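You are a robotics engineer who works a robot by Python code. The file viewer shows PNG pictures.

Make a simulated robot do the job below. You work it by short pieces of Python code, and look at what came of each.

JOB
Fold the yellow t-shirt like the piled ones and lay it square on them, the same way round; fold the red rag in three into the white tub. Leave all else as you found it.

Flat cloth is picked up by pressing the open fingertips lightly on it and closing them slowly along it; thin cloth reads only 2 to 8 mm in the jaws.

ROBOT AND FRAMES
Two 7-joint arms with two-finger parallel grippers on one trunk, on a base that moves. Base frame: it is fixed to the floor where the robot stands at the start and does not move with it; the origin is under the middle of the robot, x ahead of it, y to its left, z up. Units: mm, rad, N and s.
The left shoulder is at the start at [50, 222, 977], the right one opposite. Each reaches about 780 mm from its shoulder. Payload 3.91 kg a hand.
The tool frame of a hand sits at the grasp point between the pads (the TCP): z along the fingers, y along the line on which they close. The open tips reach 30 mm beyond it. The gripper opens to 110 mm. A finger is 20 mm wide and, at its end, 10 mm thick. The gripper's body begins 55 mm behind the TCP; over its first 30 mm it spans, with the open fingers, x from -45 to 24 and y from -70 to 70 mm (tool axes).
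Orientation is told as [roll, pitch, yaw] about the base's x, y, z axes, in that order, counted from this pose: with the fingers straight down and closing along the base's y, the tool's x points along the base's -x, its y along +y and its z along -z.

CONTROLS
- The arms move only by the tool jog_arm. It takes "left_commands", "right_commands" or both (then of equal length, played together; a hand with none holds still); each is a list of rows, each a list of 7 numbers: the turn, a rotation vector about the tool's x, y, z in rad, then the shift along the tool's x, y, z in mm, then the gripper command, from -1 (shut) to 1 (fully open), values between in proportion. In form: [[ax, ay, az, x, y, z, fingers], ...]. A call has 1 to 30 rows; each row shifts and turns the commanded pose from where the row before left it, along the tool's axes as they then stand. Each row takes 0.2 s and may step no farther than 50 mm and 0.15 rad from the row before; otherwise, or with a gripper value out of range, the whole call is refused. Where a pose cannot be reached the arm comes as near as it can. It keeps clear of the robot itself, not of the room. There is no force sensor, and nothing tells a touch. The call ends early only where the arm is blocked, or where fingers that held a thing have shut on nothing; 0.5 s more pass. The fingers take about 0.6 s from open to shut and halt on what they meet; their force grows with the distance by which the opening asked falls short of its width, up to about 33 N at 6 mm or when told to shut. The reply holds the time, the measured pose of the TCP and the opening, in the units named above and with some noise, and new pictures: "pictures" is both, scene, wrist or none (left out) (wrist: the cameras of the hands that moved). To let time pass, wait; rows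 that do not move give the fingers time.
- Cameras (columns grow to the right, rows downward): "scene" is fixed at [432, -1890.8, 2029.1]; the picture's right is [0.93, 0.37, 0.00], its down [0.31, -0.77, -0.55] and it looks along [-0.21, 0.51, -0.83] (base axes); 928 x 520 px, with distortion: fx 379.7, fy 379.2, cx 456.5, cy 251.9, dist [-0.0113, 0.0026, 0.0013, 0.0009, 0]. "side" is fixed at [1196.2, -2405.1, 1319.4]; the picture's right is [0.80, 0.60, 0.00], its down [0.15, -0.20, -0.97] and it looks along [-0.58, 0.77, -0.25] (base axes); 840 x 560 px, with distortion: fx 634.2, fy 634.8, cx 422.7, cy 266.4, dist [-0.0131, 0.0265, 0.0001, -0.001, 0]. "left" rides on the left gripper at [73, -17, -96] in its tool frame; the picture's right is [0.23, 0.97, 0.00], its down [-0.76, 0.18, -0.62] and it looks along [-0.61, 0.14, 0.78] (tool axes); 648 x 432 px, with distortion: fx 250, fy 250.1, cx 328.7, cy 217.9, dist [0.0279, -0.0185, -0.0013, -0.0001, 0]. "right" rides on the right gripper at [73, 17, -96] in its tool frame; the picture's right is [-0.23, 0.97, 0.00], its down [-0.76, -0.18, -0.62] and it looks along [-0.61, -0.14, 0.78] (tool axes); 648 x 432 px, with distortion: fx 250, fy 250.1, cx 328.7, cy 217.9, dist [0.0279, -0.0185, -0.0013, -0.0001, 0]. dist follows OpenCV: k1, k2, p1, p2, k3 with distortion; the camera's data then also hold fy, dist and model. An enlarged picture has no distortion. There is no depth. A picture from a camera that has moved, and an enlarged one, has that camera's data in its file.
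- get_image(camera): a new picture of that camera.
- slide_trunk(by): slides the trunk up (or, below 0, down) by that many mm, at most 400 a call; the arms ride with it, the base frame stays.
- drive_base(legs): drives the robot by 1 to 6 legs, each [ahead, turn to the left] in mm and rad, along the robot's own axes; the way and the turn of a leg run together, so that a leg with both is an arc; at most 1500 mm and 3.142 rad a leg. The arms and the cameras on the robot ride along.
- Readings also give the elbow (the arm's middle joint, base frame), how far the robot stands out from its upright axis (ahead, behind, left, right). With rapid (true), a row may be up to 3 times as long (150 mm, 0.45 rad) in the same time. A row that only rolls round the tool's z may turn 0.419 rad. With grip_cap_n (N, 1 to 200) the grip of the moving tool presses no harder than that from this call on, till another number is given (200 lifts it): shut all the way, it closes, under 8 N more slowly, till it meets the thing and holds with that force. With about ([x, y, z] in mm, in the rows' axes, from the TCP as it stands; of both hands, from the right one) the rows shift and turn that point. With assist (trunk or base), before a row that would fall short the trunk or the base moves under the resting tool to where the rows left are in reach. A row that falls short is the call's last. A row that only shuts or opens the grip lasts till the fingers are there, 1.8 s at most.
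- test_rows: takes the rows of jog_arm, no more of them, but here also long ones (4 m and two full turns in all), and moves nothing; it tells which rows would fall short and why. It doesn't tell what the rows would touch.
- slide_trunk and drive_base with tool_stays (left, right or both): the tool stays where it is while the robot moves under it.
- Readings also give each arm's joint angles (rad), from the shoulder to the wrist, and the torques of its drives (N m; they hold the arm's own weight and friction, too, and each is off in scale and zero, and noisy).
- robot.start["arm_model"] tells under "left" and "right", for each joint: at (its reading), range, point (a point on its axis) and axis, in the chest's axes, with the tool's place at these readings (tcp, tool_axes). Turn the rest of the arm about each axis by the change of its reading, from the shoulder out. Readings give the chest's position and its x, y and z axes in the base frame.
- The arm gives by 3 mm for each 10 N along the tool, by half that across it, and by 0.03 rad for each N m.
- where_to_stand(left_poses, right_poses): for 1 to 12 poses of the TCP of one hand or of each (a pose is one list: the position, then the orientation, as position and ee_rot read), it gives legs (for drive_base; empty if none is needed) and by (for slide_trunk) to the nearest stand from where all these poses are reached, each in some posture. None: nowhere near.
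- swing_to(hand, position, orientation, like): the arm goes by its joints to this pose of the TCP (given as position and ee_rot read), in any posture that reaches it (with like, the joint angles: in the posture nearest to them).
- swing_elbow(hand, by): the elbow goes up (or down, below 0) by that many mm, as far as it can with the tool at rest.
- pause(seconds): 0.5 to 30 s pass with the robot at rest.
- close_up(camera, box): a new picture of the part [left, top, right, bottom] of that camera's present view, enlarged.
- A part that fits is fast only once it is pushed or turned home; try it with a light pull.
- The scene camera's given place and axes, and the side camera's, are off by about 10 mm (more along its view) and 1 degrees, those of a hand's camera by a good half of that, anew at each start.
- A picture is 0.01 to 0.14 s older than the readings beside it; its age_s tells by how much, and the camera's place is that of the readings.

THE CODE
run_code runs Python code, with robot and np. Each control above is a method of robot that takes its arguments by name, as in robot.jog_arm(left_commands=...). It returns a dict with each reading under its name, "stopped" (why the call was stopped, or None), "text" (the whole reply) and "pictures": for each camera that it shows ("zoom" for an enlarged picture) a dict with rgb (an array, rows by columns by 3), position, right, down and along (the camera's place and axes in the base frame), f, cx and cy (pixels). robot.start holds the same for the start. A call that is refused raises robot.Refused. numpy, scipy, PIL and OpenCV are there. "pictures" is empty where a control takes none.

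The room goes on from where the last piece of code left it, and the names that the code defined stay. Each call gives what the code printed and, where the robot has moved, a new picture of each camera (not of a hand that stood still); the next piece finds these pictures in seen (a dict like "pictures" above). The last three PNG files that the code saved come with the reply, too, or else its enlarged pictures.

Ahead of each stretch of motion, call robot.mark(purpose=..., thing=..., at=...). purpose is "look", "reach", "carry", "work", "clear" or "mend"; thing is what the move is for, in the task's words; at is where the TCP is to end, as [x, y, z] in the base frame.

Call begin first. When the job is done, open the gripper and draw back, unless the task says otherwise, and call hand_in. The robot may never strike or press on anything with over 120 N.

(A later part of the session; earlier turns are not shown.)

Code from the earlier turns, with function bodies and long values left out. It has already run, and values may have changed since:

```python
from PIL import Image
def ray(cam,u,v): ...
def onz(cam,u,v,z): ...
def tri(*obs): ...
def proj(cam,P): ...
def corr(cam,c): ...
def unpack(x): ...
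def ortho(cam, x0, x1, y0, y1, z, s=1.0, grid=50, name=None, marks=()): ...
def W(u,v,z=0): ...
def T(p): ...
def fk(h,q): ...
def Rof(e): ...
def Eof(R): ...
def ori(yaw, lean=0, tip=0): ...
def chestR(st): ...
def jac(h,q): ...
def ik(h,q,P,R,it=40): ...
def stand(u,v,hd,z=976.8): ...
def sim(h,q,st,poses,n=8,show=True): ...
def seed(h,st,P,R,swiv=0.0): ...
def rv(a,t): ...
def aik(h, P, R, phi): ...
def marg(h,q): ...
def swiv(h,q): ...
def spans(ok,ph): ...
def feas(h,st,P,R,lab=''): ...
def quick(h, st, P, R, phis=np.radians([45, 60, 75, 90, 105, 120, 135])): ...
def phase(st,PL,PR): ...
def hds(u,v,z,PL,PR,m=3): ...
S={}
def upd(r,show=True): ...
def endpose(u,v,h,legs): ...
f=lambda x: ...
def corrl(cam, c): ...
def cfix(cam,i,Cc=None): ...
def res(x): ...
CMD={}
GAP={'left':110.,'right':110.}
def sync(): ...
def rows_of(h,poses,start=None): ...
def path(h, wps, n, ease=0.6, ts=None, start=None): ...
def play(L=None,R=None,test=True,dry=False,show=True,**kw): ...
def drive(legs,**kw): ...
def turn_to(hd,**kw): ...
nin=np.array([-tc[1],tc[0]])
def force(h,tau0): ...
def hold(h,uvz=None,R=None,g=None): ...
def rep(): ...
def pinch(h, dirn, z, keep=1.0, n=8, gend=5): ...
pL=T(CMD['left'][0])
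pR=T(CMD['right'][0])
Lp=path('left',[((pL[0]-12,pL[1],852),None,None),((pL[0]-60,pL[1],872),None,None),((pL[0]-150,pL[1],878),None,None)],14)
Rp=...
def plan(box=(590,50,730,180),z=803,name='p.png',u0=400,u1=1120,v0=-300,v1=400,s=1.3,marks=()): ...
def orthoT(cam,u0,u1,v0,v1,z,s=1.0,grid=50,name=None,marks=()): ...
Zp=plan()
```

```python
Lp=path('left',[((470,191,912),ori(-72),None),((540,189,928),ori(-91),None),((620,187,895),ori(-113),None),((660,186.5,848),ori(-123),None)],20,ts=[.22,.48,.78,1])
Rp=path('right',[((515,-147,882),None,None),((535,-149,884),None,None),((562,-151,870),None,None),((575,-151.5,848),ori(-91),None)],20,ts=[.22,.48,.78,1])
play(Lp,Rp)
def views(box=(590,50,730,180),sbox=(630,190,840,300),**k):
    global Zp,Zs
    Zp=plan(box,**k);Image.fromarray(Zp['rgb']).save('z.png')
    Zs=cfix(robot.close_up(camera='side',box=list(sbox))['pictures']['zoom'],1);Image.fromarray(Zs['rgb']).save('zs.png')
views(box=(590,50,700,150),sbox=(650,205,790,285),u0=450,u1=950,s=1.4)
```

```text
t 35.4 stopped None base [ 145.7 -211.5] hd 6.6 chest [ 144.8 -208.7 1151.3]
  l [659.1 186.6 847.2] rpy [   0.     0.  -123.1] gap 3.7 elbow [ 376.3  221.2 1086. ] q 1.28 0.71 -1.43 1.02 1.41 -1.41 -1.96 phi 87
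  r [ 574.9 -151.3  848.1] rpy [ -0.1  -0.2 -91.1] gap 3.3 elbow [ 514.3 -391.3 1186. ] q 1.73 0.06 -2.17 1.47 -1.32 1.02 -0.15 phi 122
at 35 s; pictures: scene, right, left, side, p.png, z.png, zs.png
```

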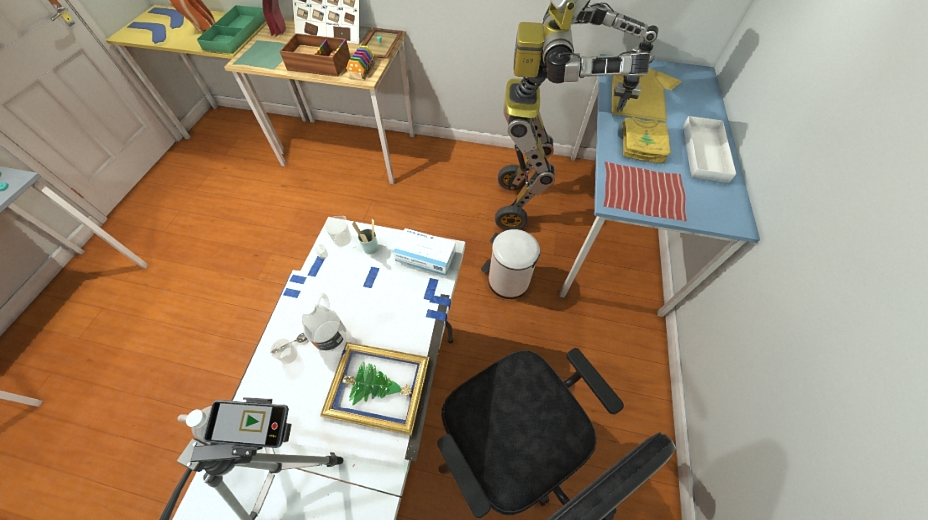

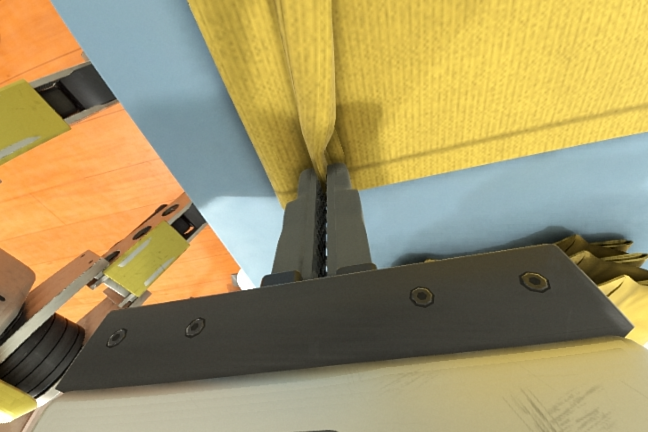

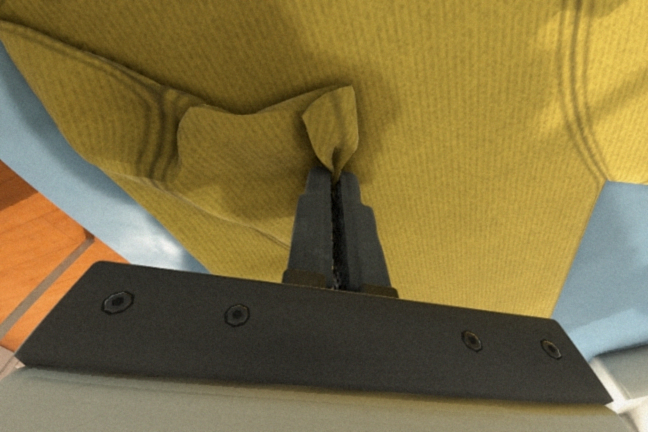

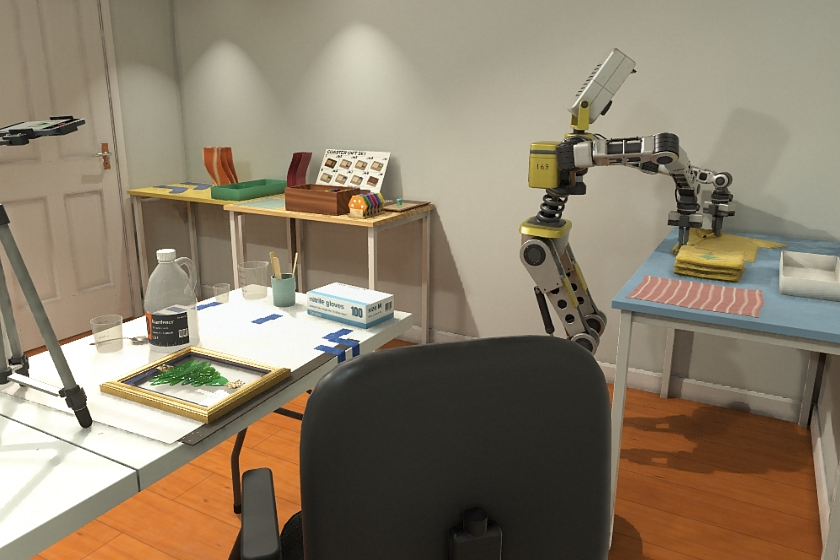

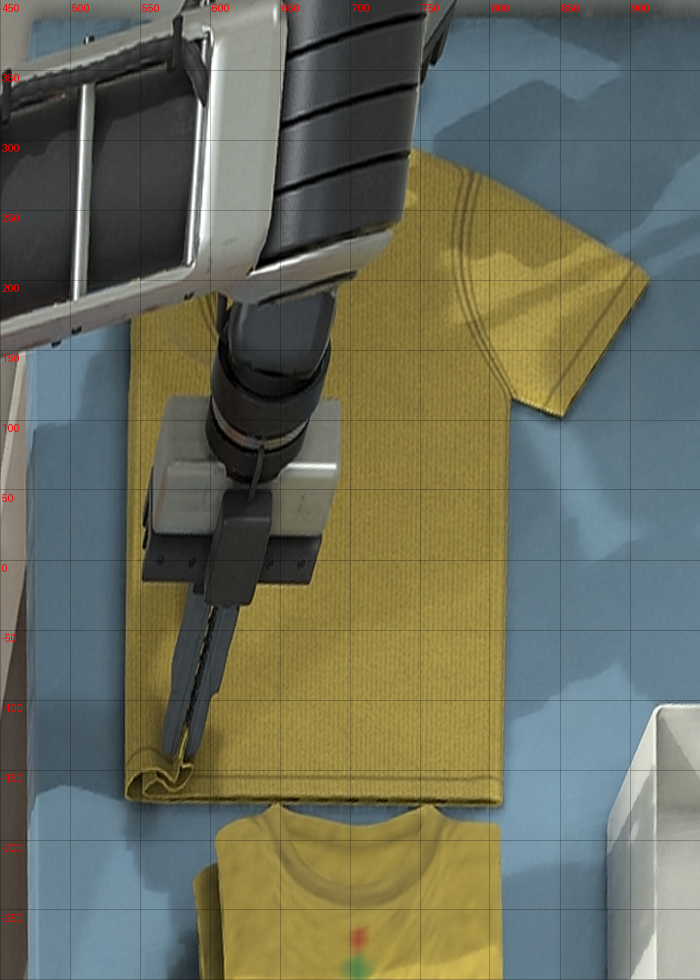

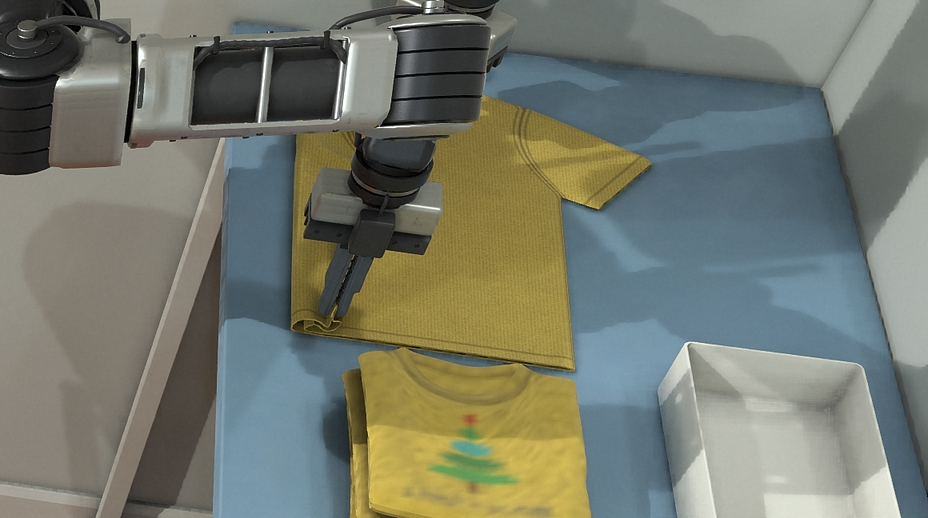

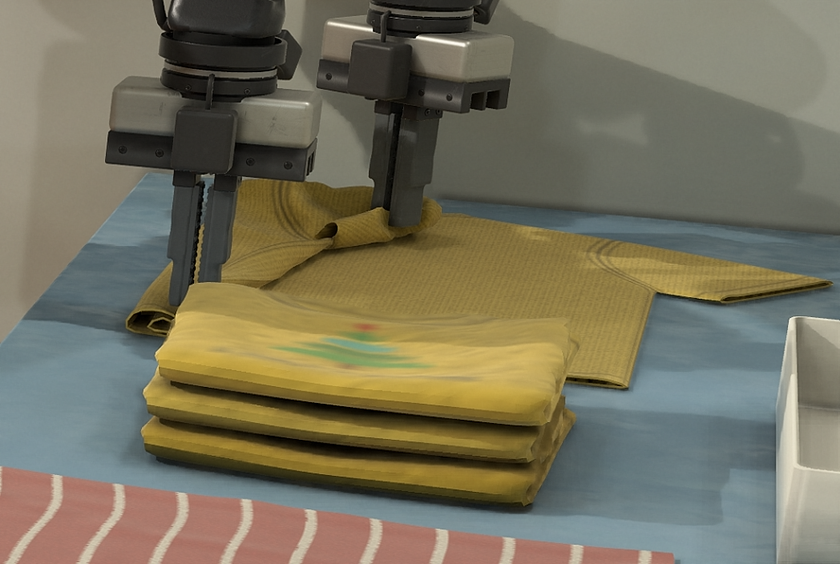

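```python
cl=cfix(robot.get_image(camera='left')['pictures']['left'],2)
orthoT(cl,480,850,0,400,812,2.0,name='p.png')
Image.fromarray(robot.close_up(camera='side',box=[670,222,750,262])['pictures']['zoom']['rgb']).save('zs.png')
Image.fromarray(robot.close_up(camera='scene',box=[605,95,650,122])['pictures']['zoom']['rgb']).save('z.png')
```

```text
at 35 s; pictures: p.png, zs.png, z.png
```

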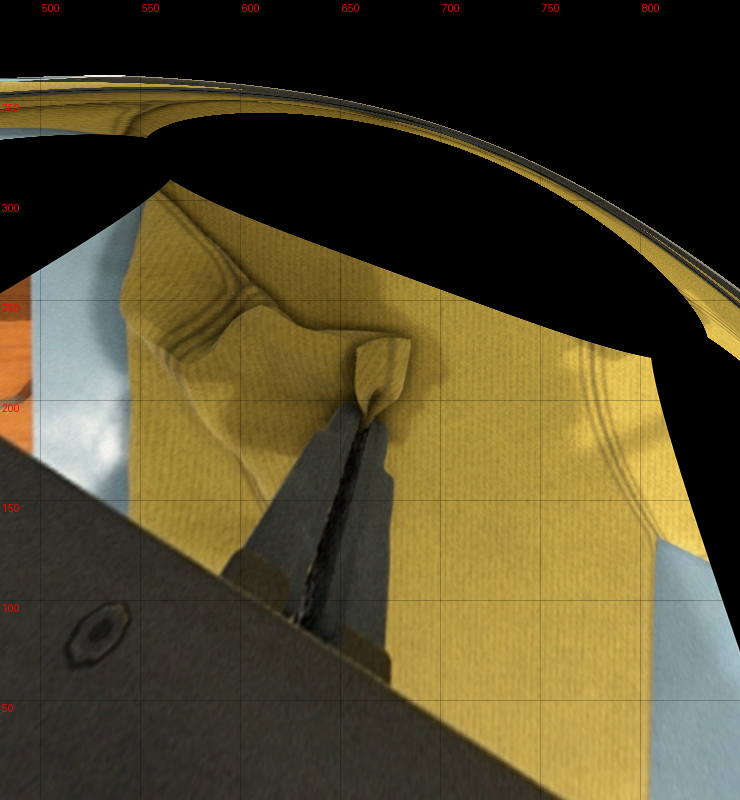

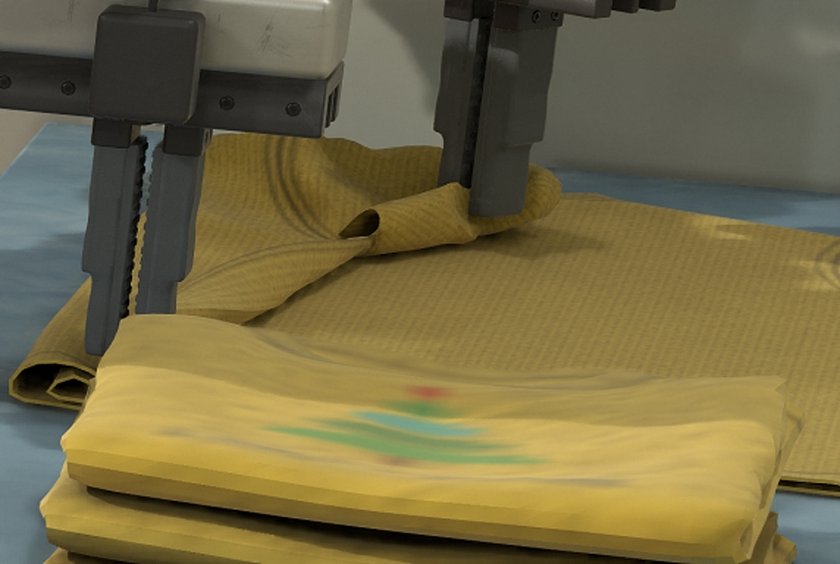

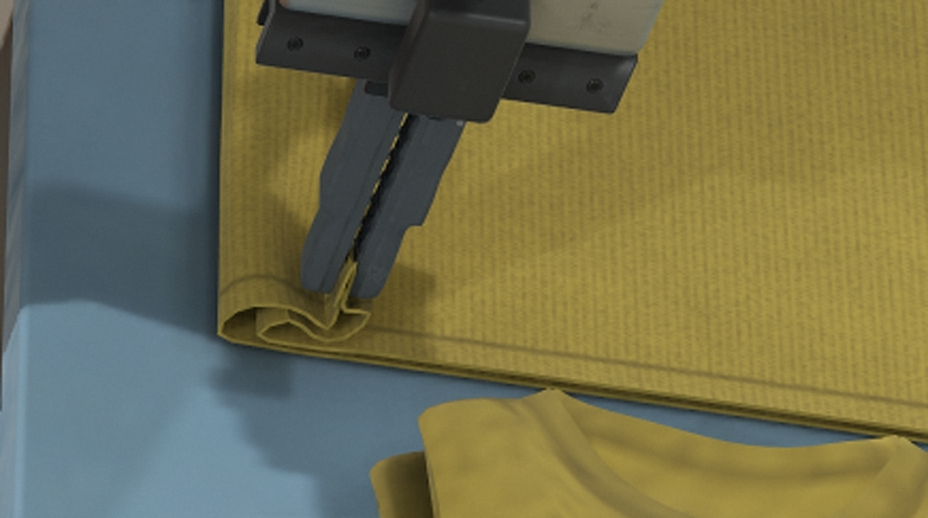

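```python
def unpinch(h,dirn,g1,dz=0,n=5,extra=0):
    # open; the finger on the side dirn moves away, the other stays (or follows by extra)
    p=T(CMD[h][0]);out=[];g0=4
    for s in np.arange(1,n+1)/n:
        g=g0+(g1-g0)*s;q=p[:2]+np.array(dirn)*((g-g0)/2+extra*s);out.append((W(*q,p[2]+dz*min(1,2*s)),CMD[h][1],g))
    return out
dL=np.array([np.cos(np.radians(-33)),np.sin(np.radians(-33))])
robot.mark(purpose='clear',thing='yellow t-shirt',at=W(690,170,900).tolist())
play(unpinch('left',dL,60,-3,extra=4),unpinch('right',[1,0],60,-3,extra=2))
views(box=(590,50,700,150),sbox=(670,215,770,275),u0=450,u1=950,s=1.4)
```

```text
t 36.7 stopped None base [ 145.7 -211.5] hd 6.6 chest [ 144.9 -208.8 1151.3]
  l [686.  168.8 845.3] rpy [  -0.1   -0.2 -123.1] gap 59.6 elbow [ 402.9  189.9 1084. ] q 1.30 0.57 -1.43 0.84 1.41 -1.42 -2.00 phi 85
  r [ 605.  -151.1  845.2] rpy [ -0.2  -0.1 -91.2] gap 59.6 elbow [ 514.9 -387.3 1174. ] q 1.68 0.05 -2.15 1.32 -1.29 1.05 -0.27 phi 121
at 38 s; pictures: scene, right, left, side, p.png, z.png, zs.png
```

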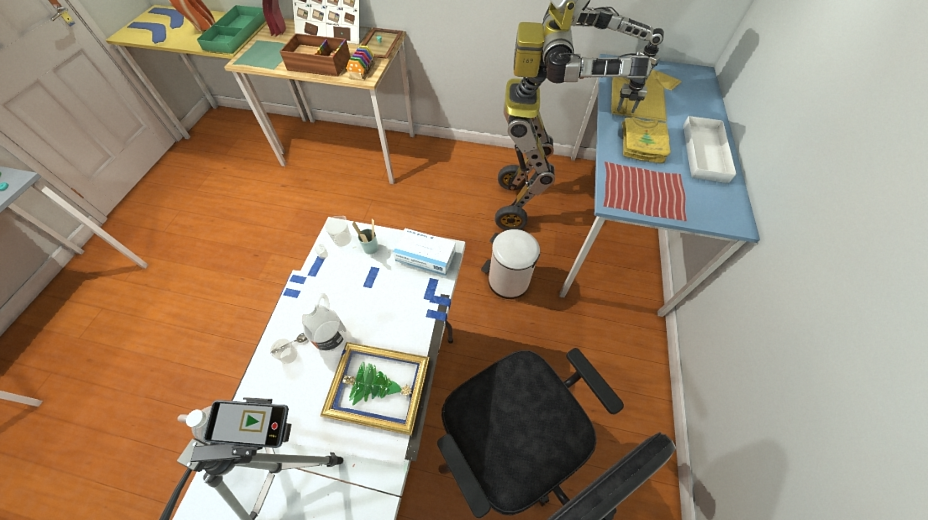

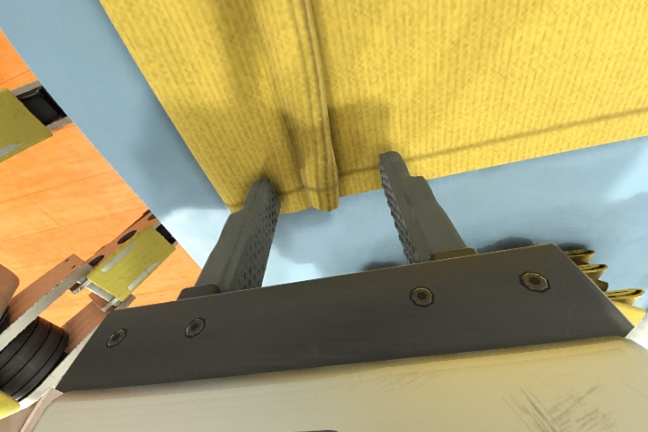

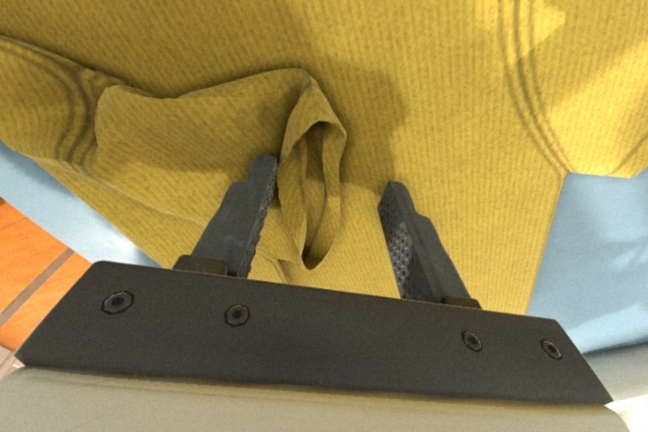

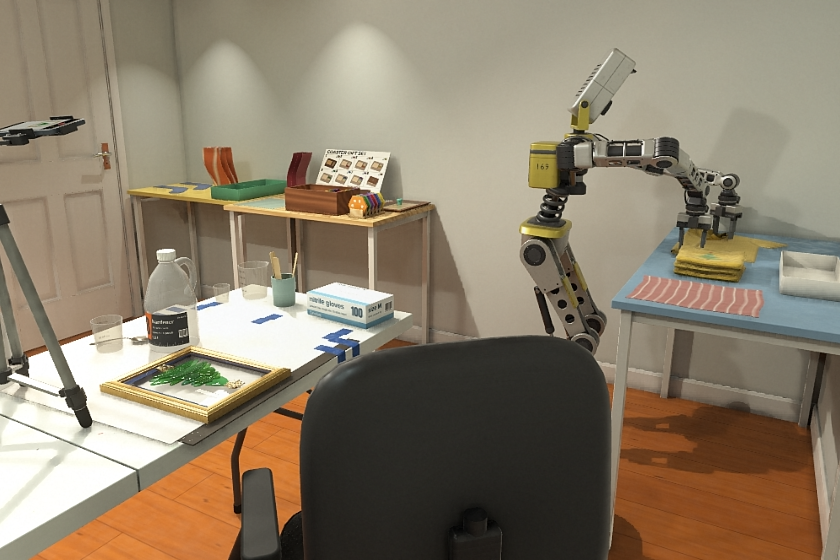

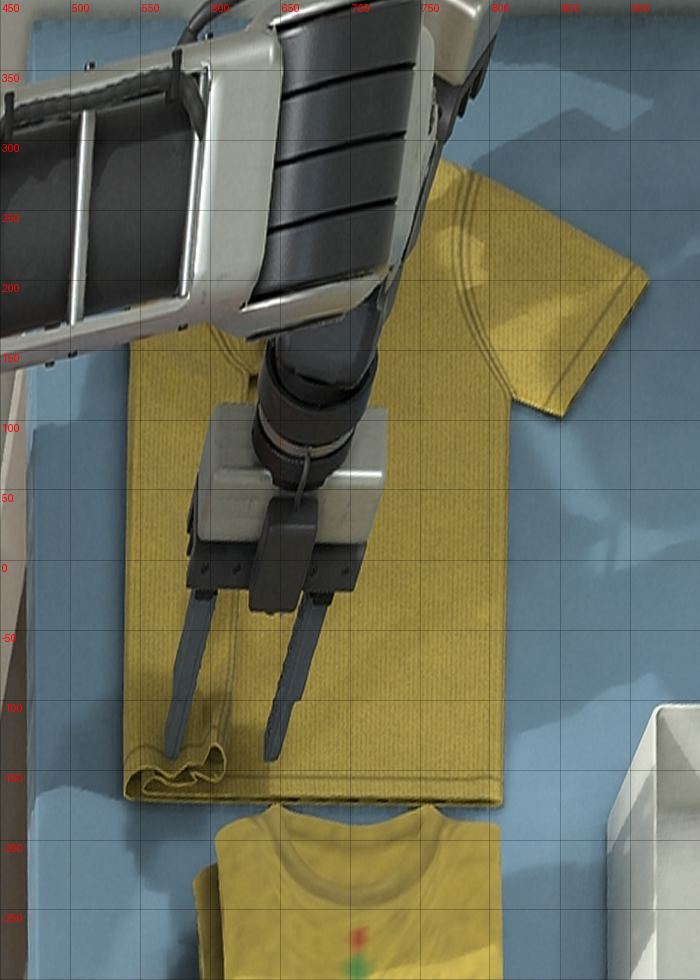

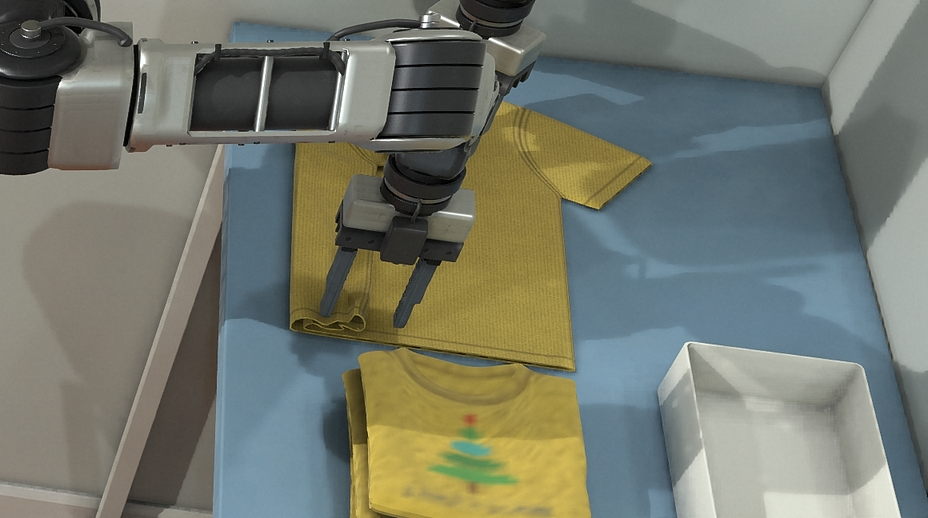

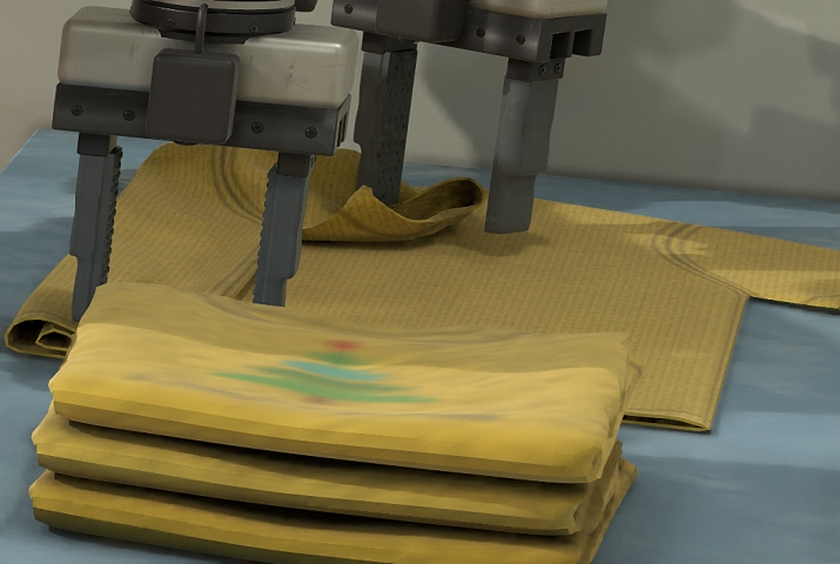

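```python
pL=T(CMD['left'][0]);pR=T(CMD['right'][0])
dL2=np.array([np.cos(np.radians(-25)),np.sin(np.radians(-25))])
Lp=path('left',[((*(pL[:2]+dL2*24),845),None,22),((*(pL[:2]+dL2*30),862),None,22),((*(pL[:2]+dL2*28),935),None,44)],14,ts=[.5,.68,1],ease=0.3)
Rp=path('right',[((pR[0]+22,pR[1],848),None,44),((pR[0]+34,pR[1],865),None,44),((pR[0]+40,pR[1],935),None,44)],14,ts=[.5,.68,1],ease=0.3)
play(Lp,Rp)
views(box=(590,50,700,150),sbox=(670,215,770,275),u0=450,u1=950,s=1.4)
```

```text
t 41.5 stopped None base [ 145.7 -211.5] hd 6.6 chest [ 144.8 -208.7 1152.4]
  l [711.3 157.3 935.3] rpy [   0.2    0.1 -123.1] gap 43.7 elbow [ 422.7  173.7 1127. ] q 1.47 0.50 -1.42 0.75 1.43 -1.57 -2.02 phi 83
  r [ 644.7 -151.3  935.9] rpy [ -0.1  -0.1 -91.2] gap 44.0 elbow [ 511.  -392.8 1210. ] q 1.79 0.07 -2.04 1.20 -1.18 1.25 -0.42 phi 118
at 42 s; pictures: scene, right, left, side, p.png, z.png, zs.png
```

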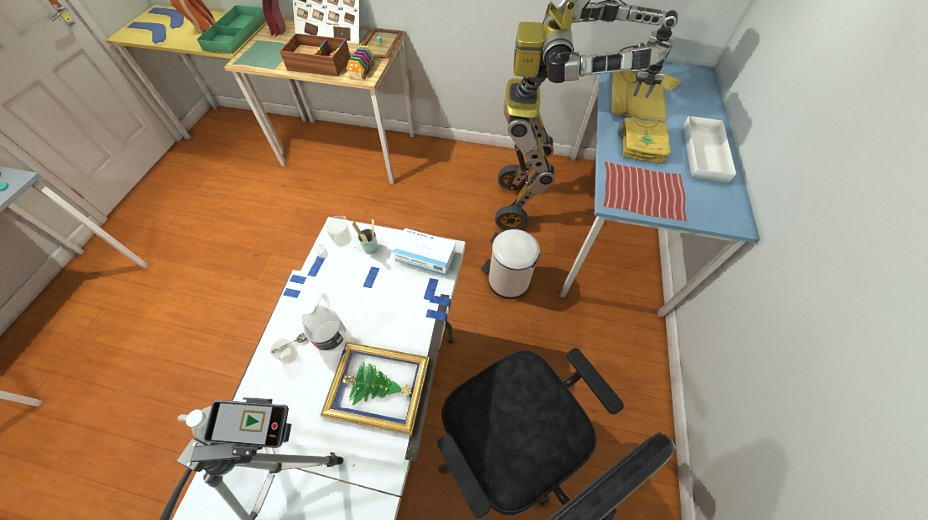

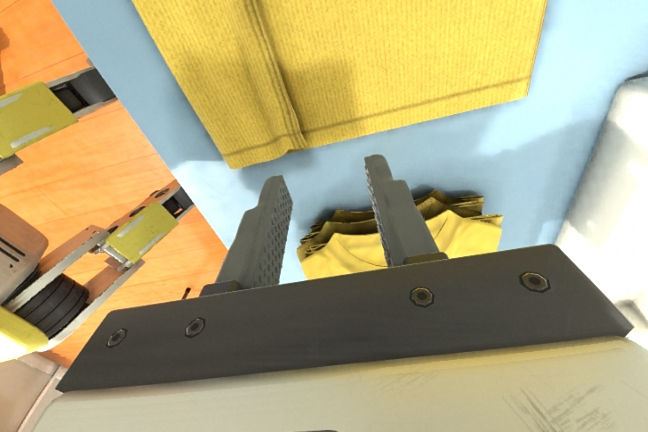

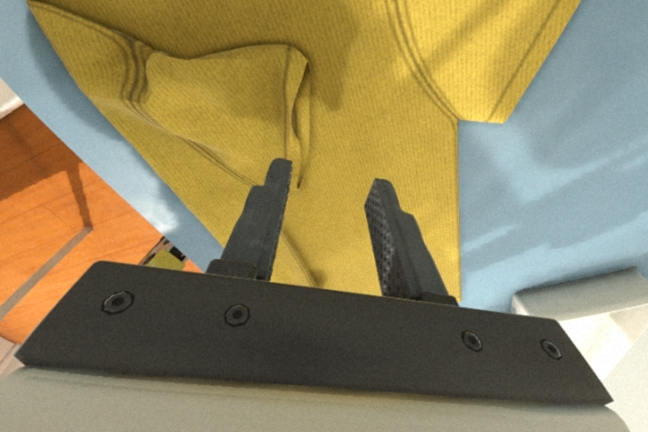

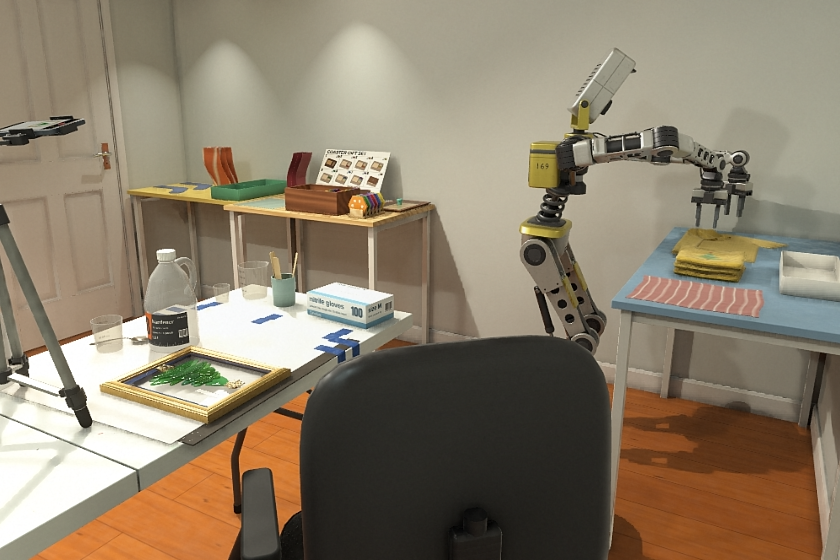

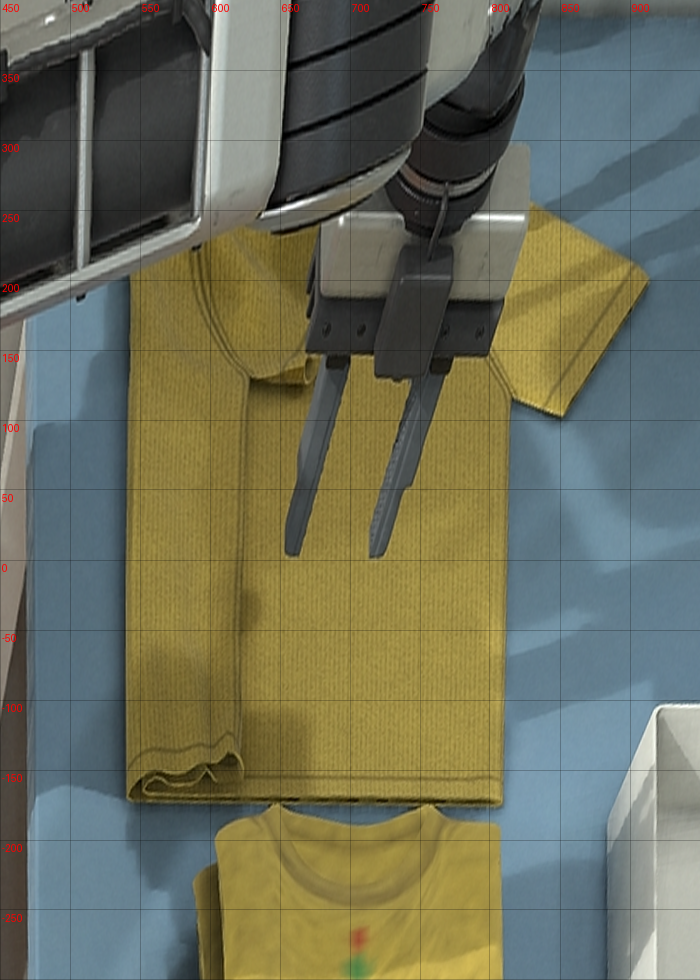

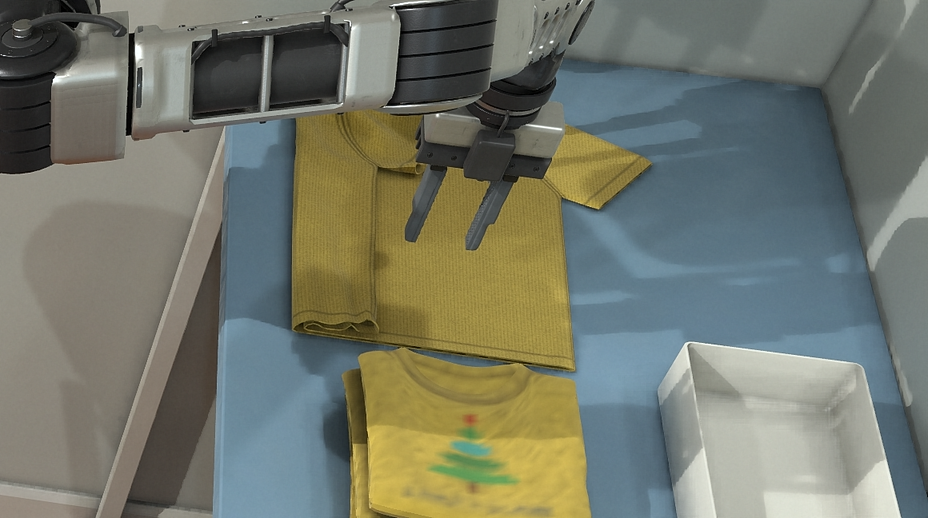

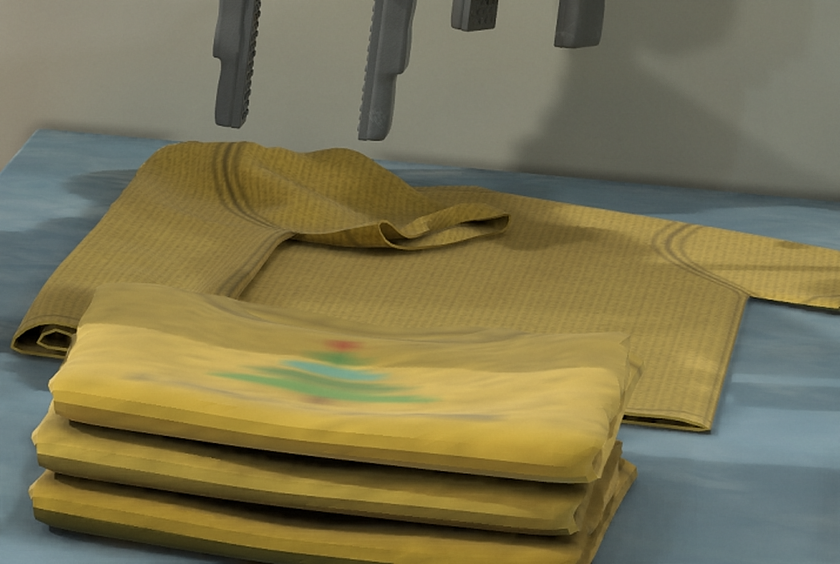

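```python
robot.mark(purpose='reach',thing='yellow t-shirt',at=W(870,170,831).tolist())
drive([[168,0]])
cl=cfix(robot.get_image(camera='left')['pictures']['left'],2);cr=cfix(robot.get_image(camera='right')['pictures']['right'],3)
orthoT(cl,600,1000,0,400,803,2.0,name='pl.png');orthoT(cr,500,950,-300,100,803,2.0,name='pr.png')
Zp=plan(box=(590,50,700,150),u0=450,u1=950,s=1.4)
```

```text
t 43.3 stopped None base [ 315.5 -193. ] hd 6.6 chest [ 313.9 -189.2 1152.4]
  l [880.6 176.2 934.7] rpy [   0.1    0.  -123.2] gap 43.7 elbow [ 592.3  191.6 1127. ] q 1.47 0.50 -1.42 0.74 1.44 -1.57 -2.03 phi 83
  r [ 813.6 -131.6  935.1] rpy [ -0.2  -0.1 -91.2] gap 44.0 elbow [ 679.9 -372.9 1209. ] q 1.79 0.07 -2.04 1.20 -1.18 1.25 -0.42 phi 118
at 43 s; pictures: scene, right, left, side, pl.png, pr.png, p.png
```

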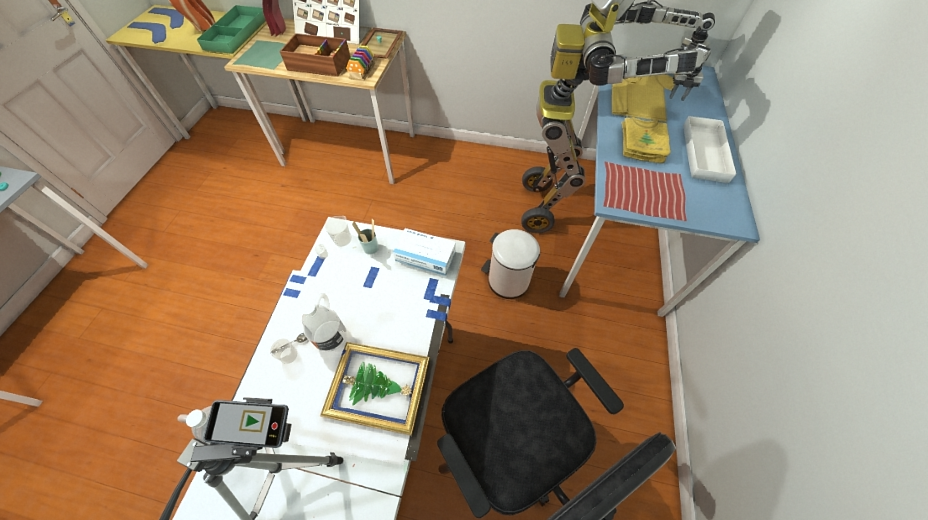

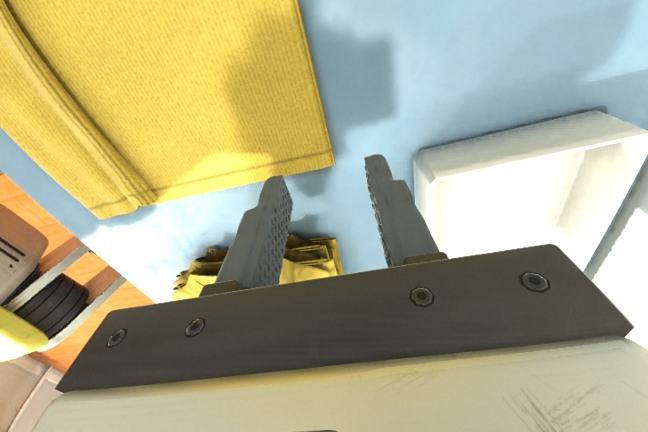

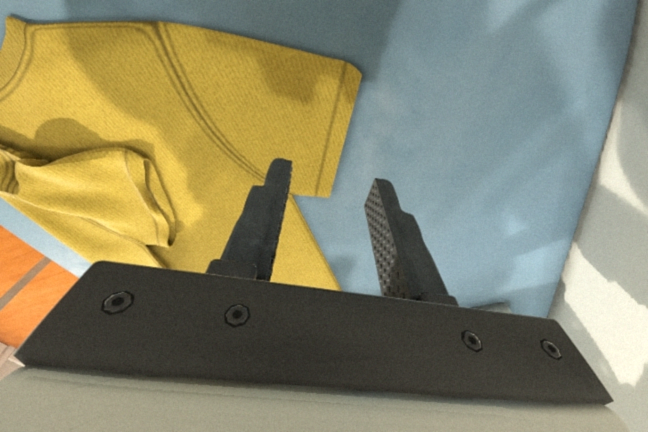

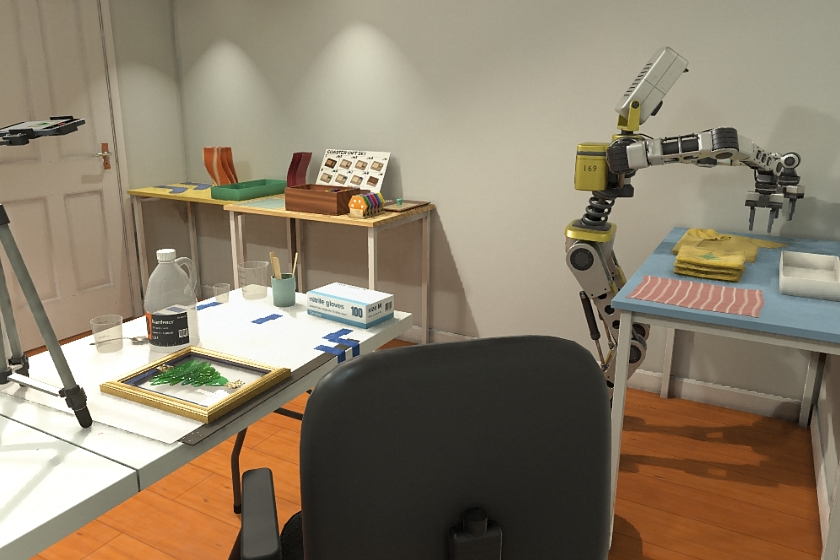

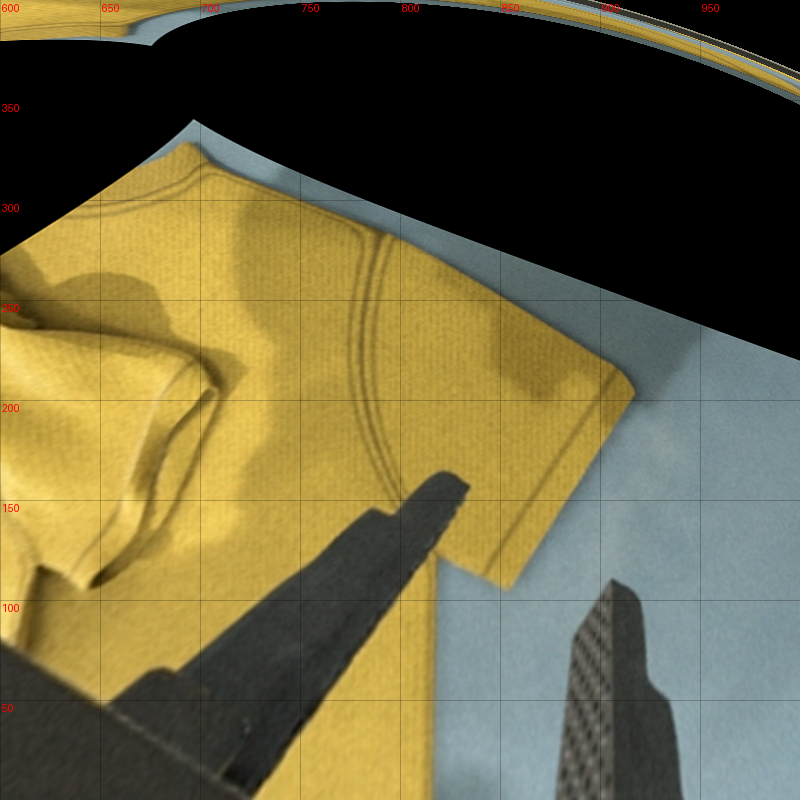

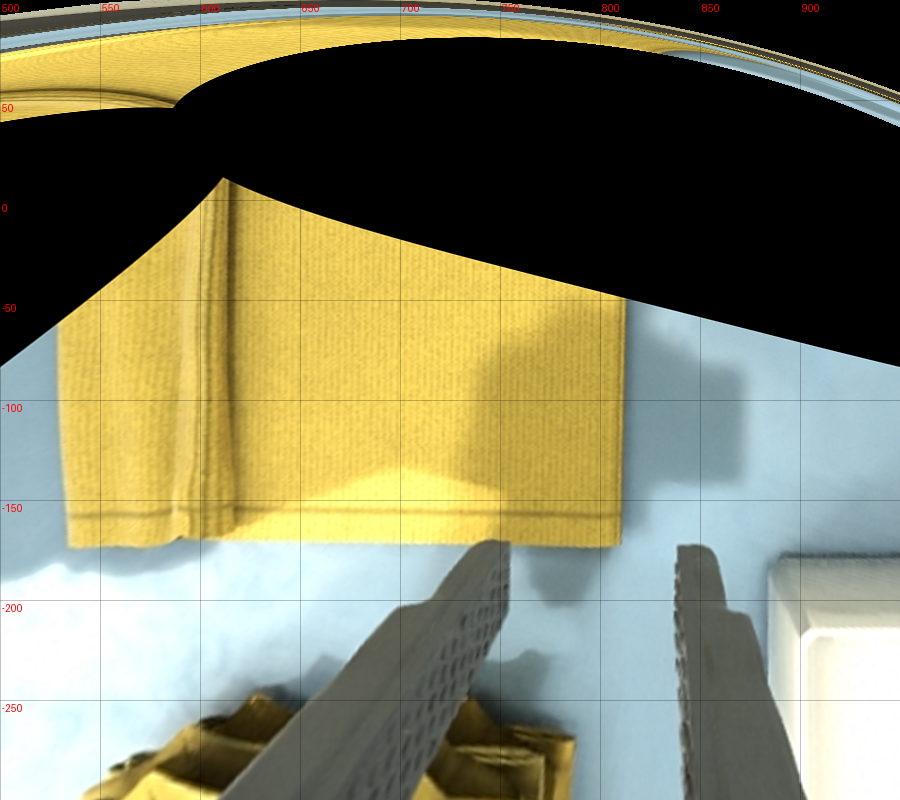

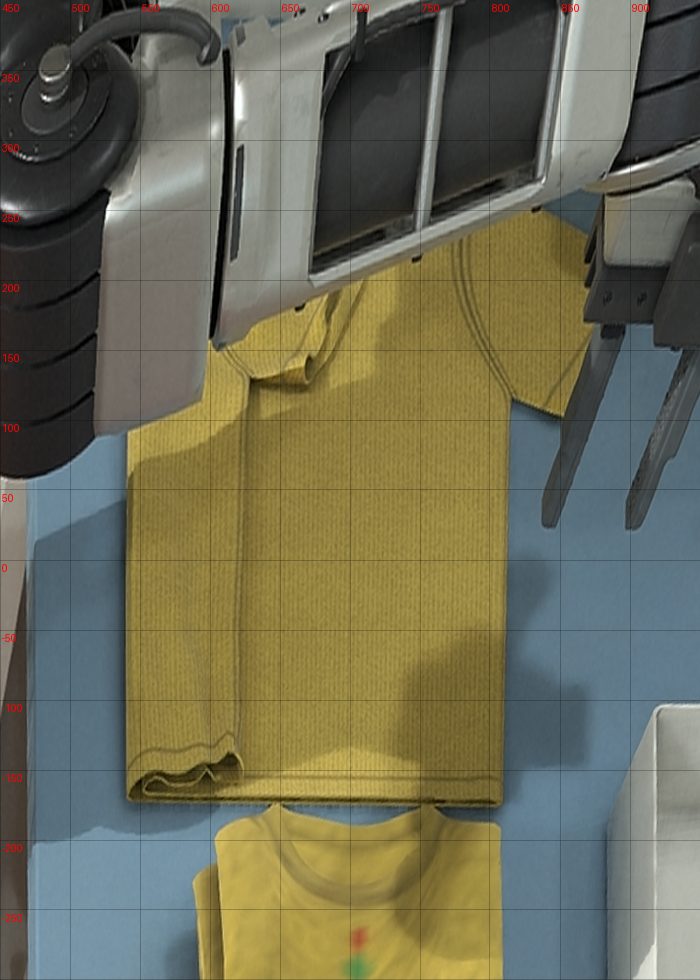

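```python
A=np.array([916,203.]);B=np.array([853,104.]);tc=(B-A)/np.linalg.norm(B-A);nin=np.array([tc[1],-tc[0]]);print(nin)
G0=36
gL=A+0.35*(B-A)+nin*(G0/2-3);gR=np.array([809.5-(G0/2-3),-154])
Lp=path('left',[((*gL,862),ori(-122.5),G0),((*gL,836),None,None)],9,ts=[.65,1])+[(W(*gL,830.6),ori(-122.5),G0)]*2
Rp=path('right',[((*gR,862),ori(-91.3),G0),((*gR,836),None,None)],9,ts=[.65,1])+[(W(*gR,830.6),ori(-91.3),G0)]*2
r=play(Lp,Rp,pictures='wrist')
for h in('left','right'):Image.fromarray(r['pictures'][h]['rgb']).save(h+'0.png')
if r and all(831<S[h+'_position'][2]<834.5 for h in('left','right')):
    play(pinch('left',nin,830.8,n=7),pinch('right',[-1,0],830.8,n=7))
```

```text
[-0.8  0.5]
t 46.4 stopped None base [ 315.5 -186.5] hd 6.3 chest [ 313.8 -189.5 1152.5]
  l [881.7 176.3 832.3] rpy [  -0.2    0.  -122.6] gap 36.6 elbow [ 599.7  160.1 1079. ] q 1.30 0.38 -1.40 0.52 1.39 -1.39 -2.13 phi 83
  r [ 794.6 -153.6  832.6] rpy [  0.2   0.1 -91.2] gap 36.3 elbow [ 687.3 -384.1 1160. ] q 1.63 0.10 -2.14 1.28 -1.33 1.05 -0.34 phi 119
t 49.0 stopped None base [ 315.5 -186.5] hd 6.3 chest [ 313.9 -189.5 1152.5]
  l [868.7 184.3 832.4] rpy [  -0.1   -0.1 -122.6] gap 4.1 elbow [ 586.3  185.4 1077. ] q 1.28 0.48 -1.40 0.67 1.38 -1.40 -2.07 phi 83
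  r [ 780.  -153.8  832.5] rpy [ -0.1   0.1 -91.1] gap 3.0 elbow [ 686.8 -387.1 1164. ] q 1.65 0.12 -2.15 1.35 -1.35 1.04 -0.29 phi 119
at 49 s; pictures: scene, right, left, side, left0.png, right0.png
```

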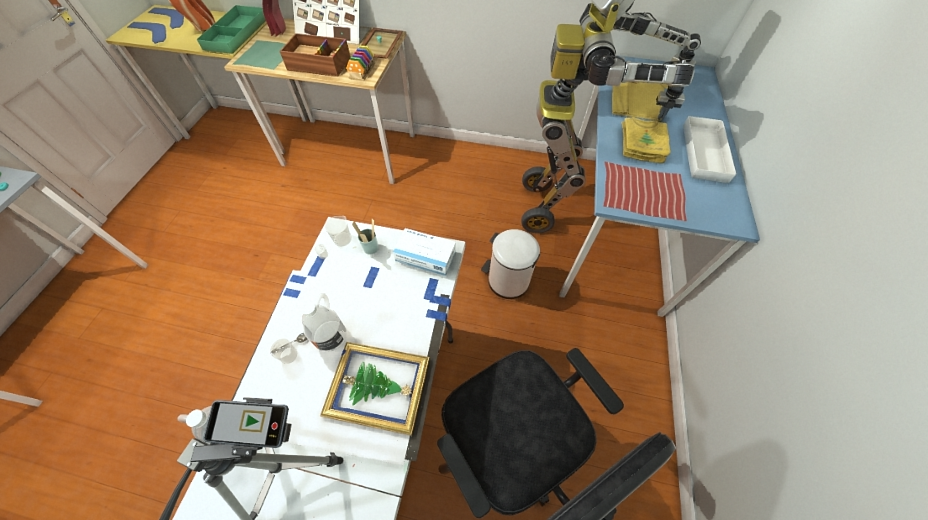

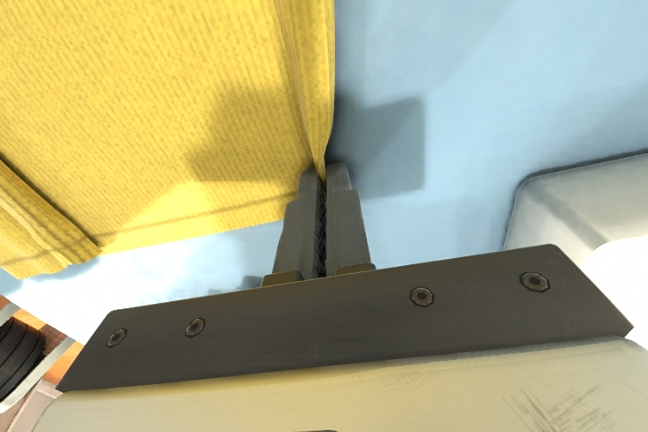

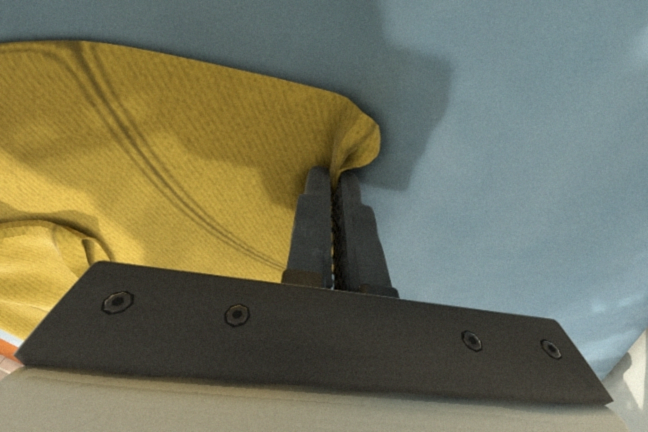

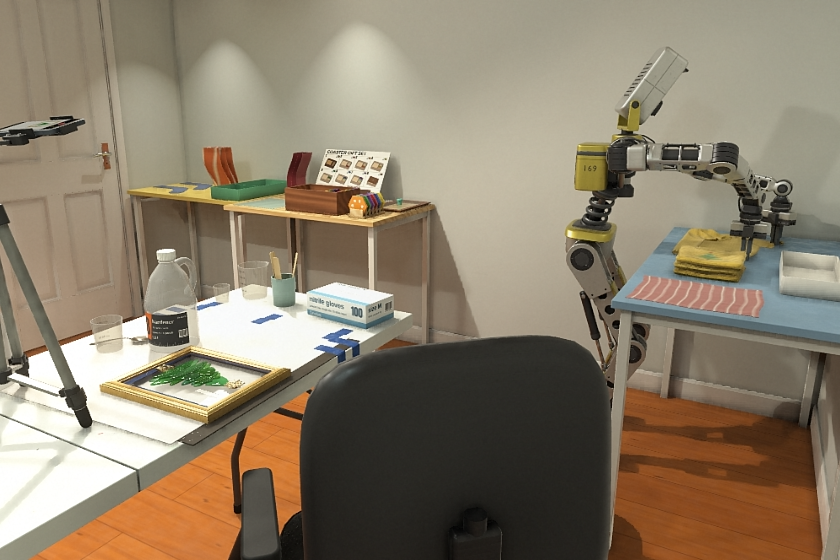

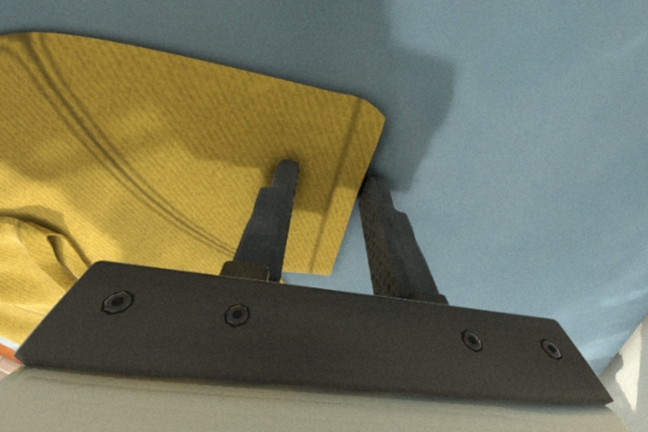

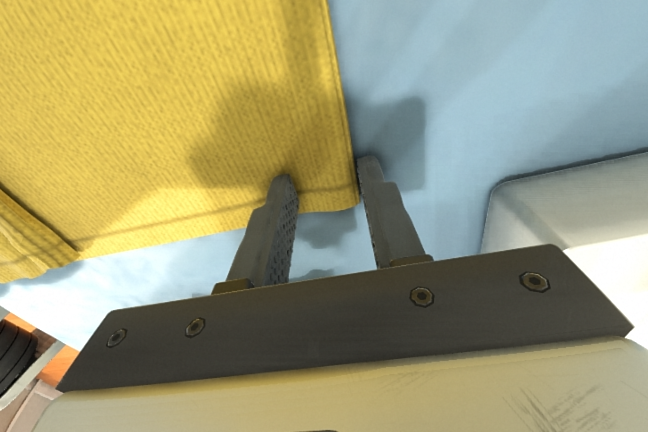

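```python
robot.mark(purpose='work',thing='yellow t-shirt',at=W(603,191,860).tolist())
Lp=path('left',[((848,185,880),ori(-118),None),((795,187,922),ori(-105),None),((732,188.5,937),ori(-91),None),((650,190.5,908),ori(-72),None),((604,191,860),ori(-61),None)],24,ts=[.18,.38,.56,.82,1])
Rp=path('right',[((772,-153.8,857),None,None),((752,-153.4,876),None,None),((727,-153,884),None,None),((694,-152.3,871),None,None),((679,-152,848),None,None)],24,ts=[.18,.38,.56,.82,1])
play(Lp,Rp)
cl=cfix(robot.get_image(camera='left')['pictures']['left'],2);cr=cfix(robot.get_image(camera='right')['pictures']['right'],3)
views(box=(590,50,700,150),sbox=(670,215,770,275),u0=450,u1=950,s=1.4)
```

```text
t 54.2 stopped None base [ 315.5 -186.5] hd 6.3 chest [ 314.3 -189.2 1151.6]
  l [604.9 190.6 860.7] rpy [  0.2   0.1 -60.9] gap 4.1 elbow [ 364.9  333.2 1123. ] q 1.08 1.41 -1.42 2.11 1.33 -1.33 -0.45 phi 96
  r [ 680.1 -152.4  847.8] rpy [ -0.2   0.  -91.1] gap 3.0 elbow [ 683.4 -389.6 1202. ] q 1.78 0.12 -2.19 1.77 -1.45 0.96 0.11 phi 122
at 54 s; pictures: scene, right, left, side, p.png, z.png, zs.png
```

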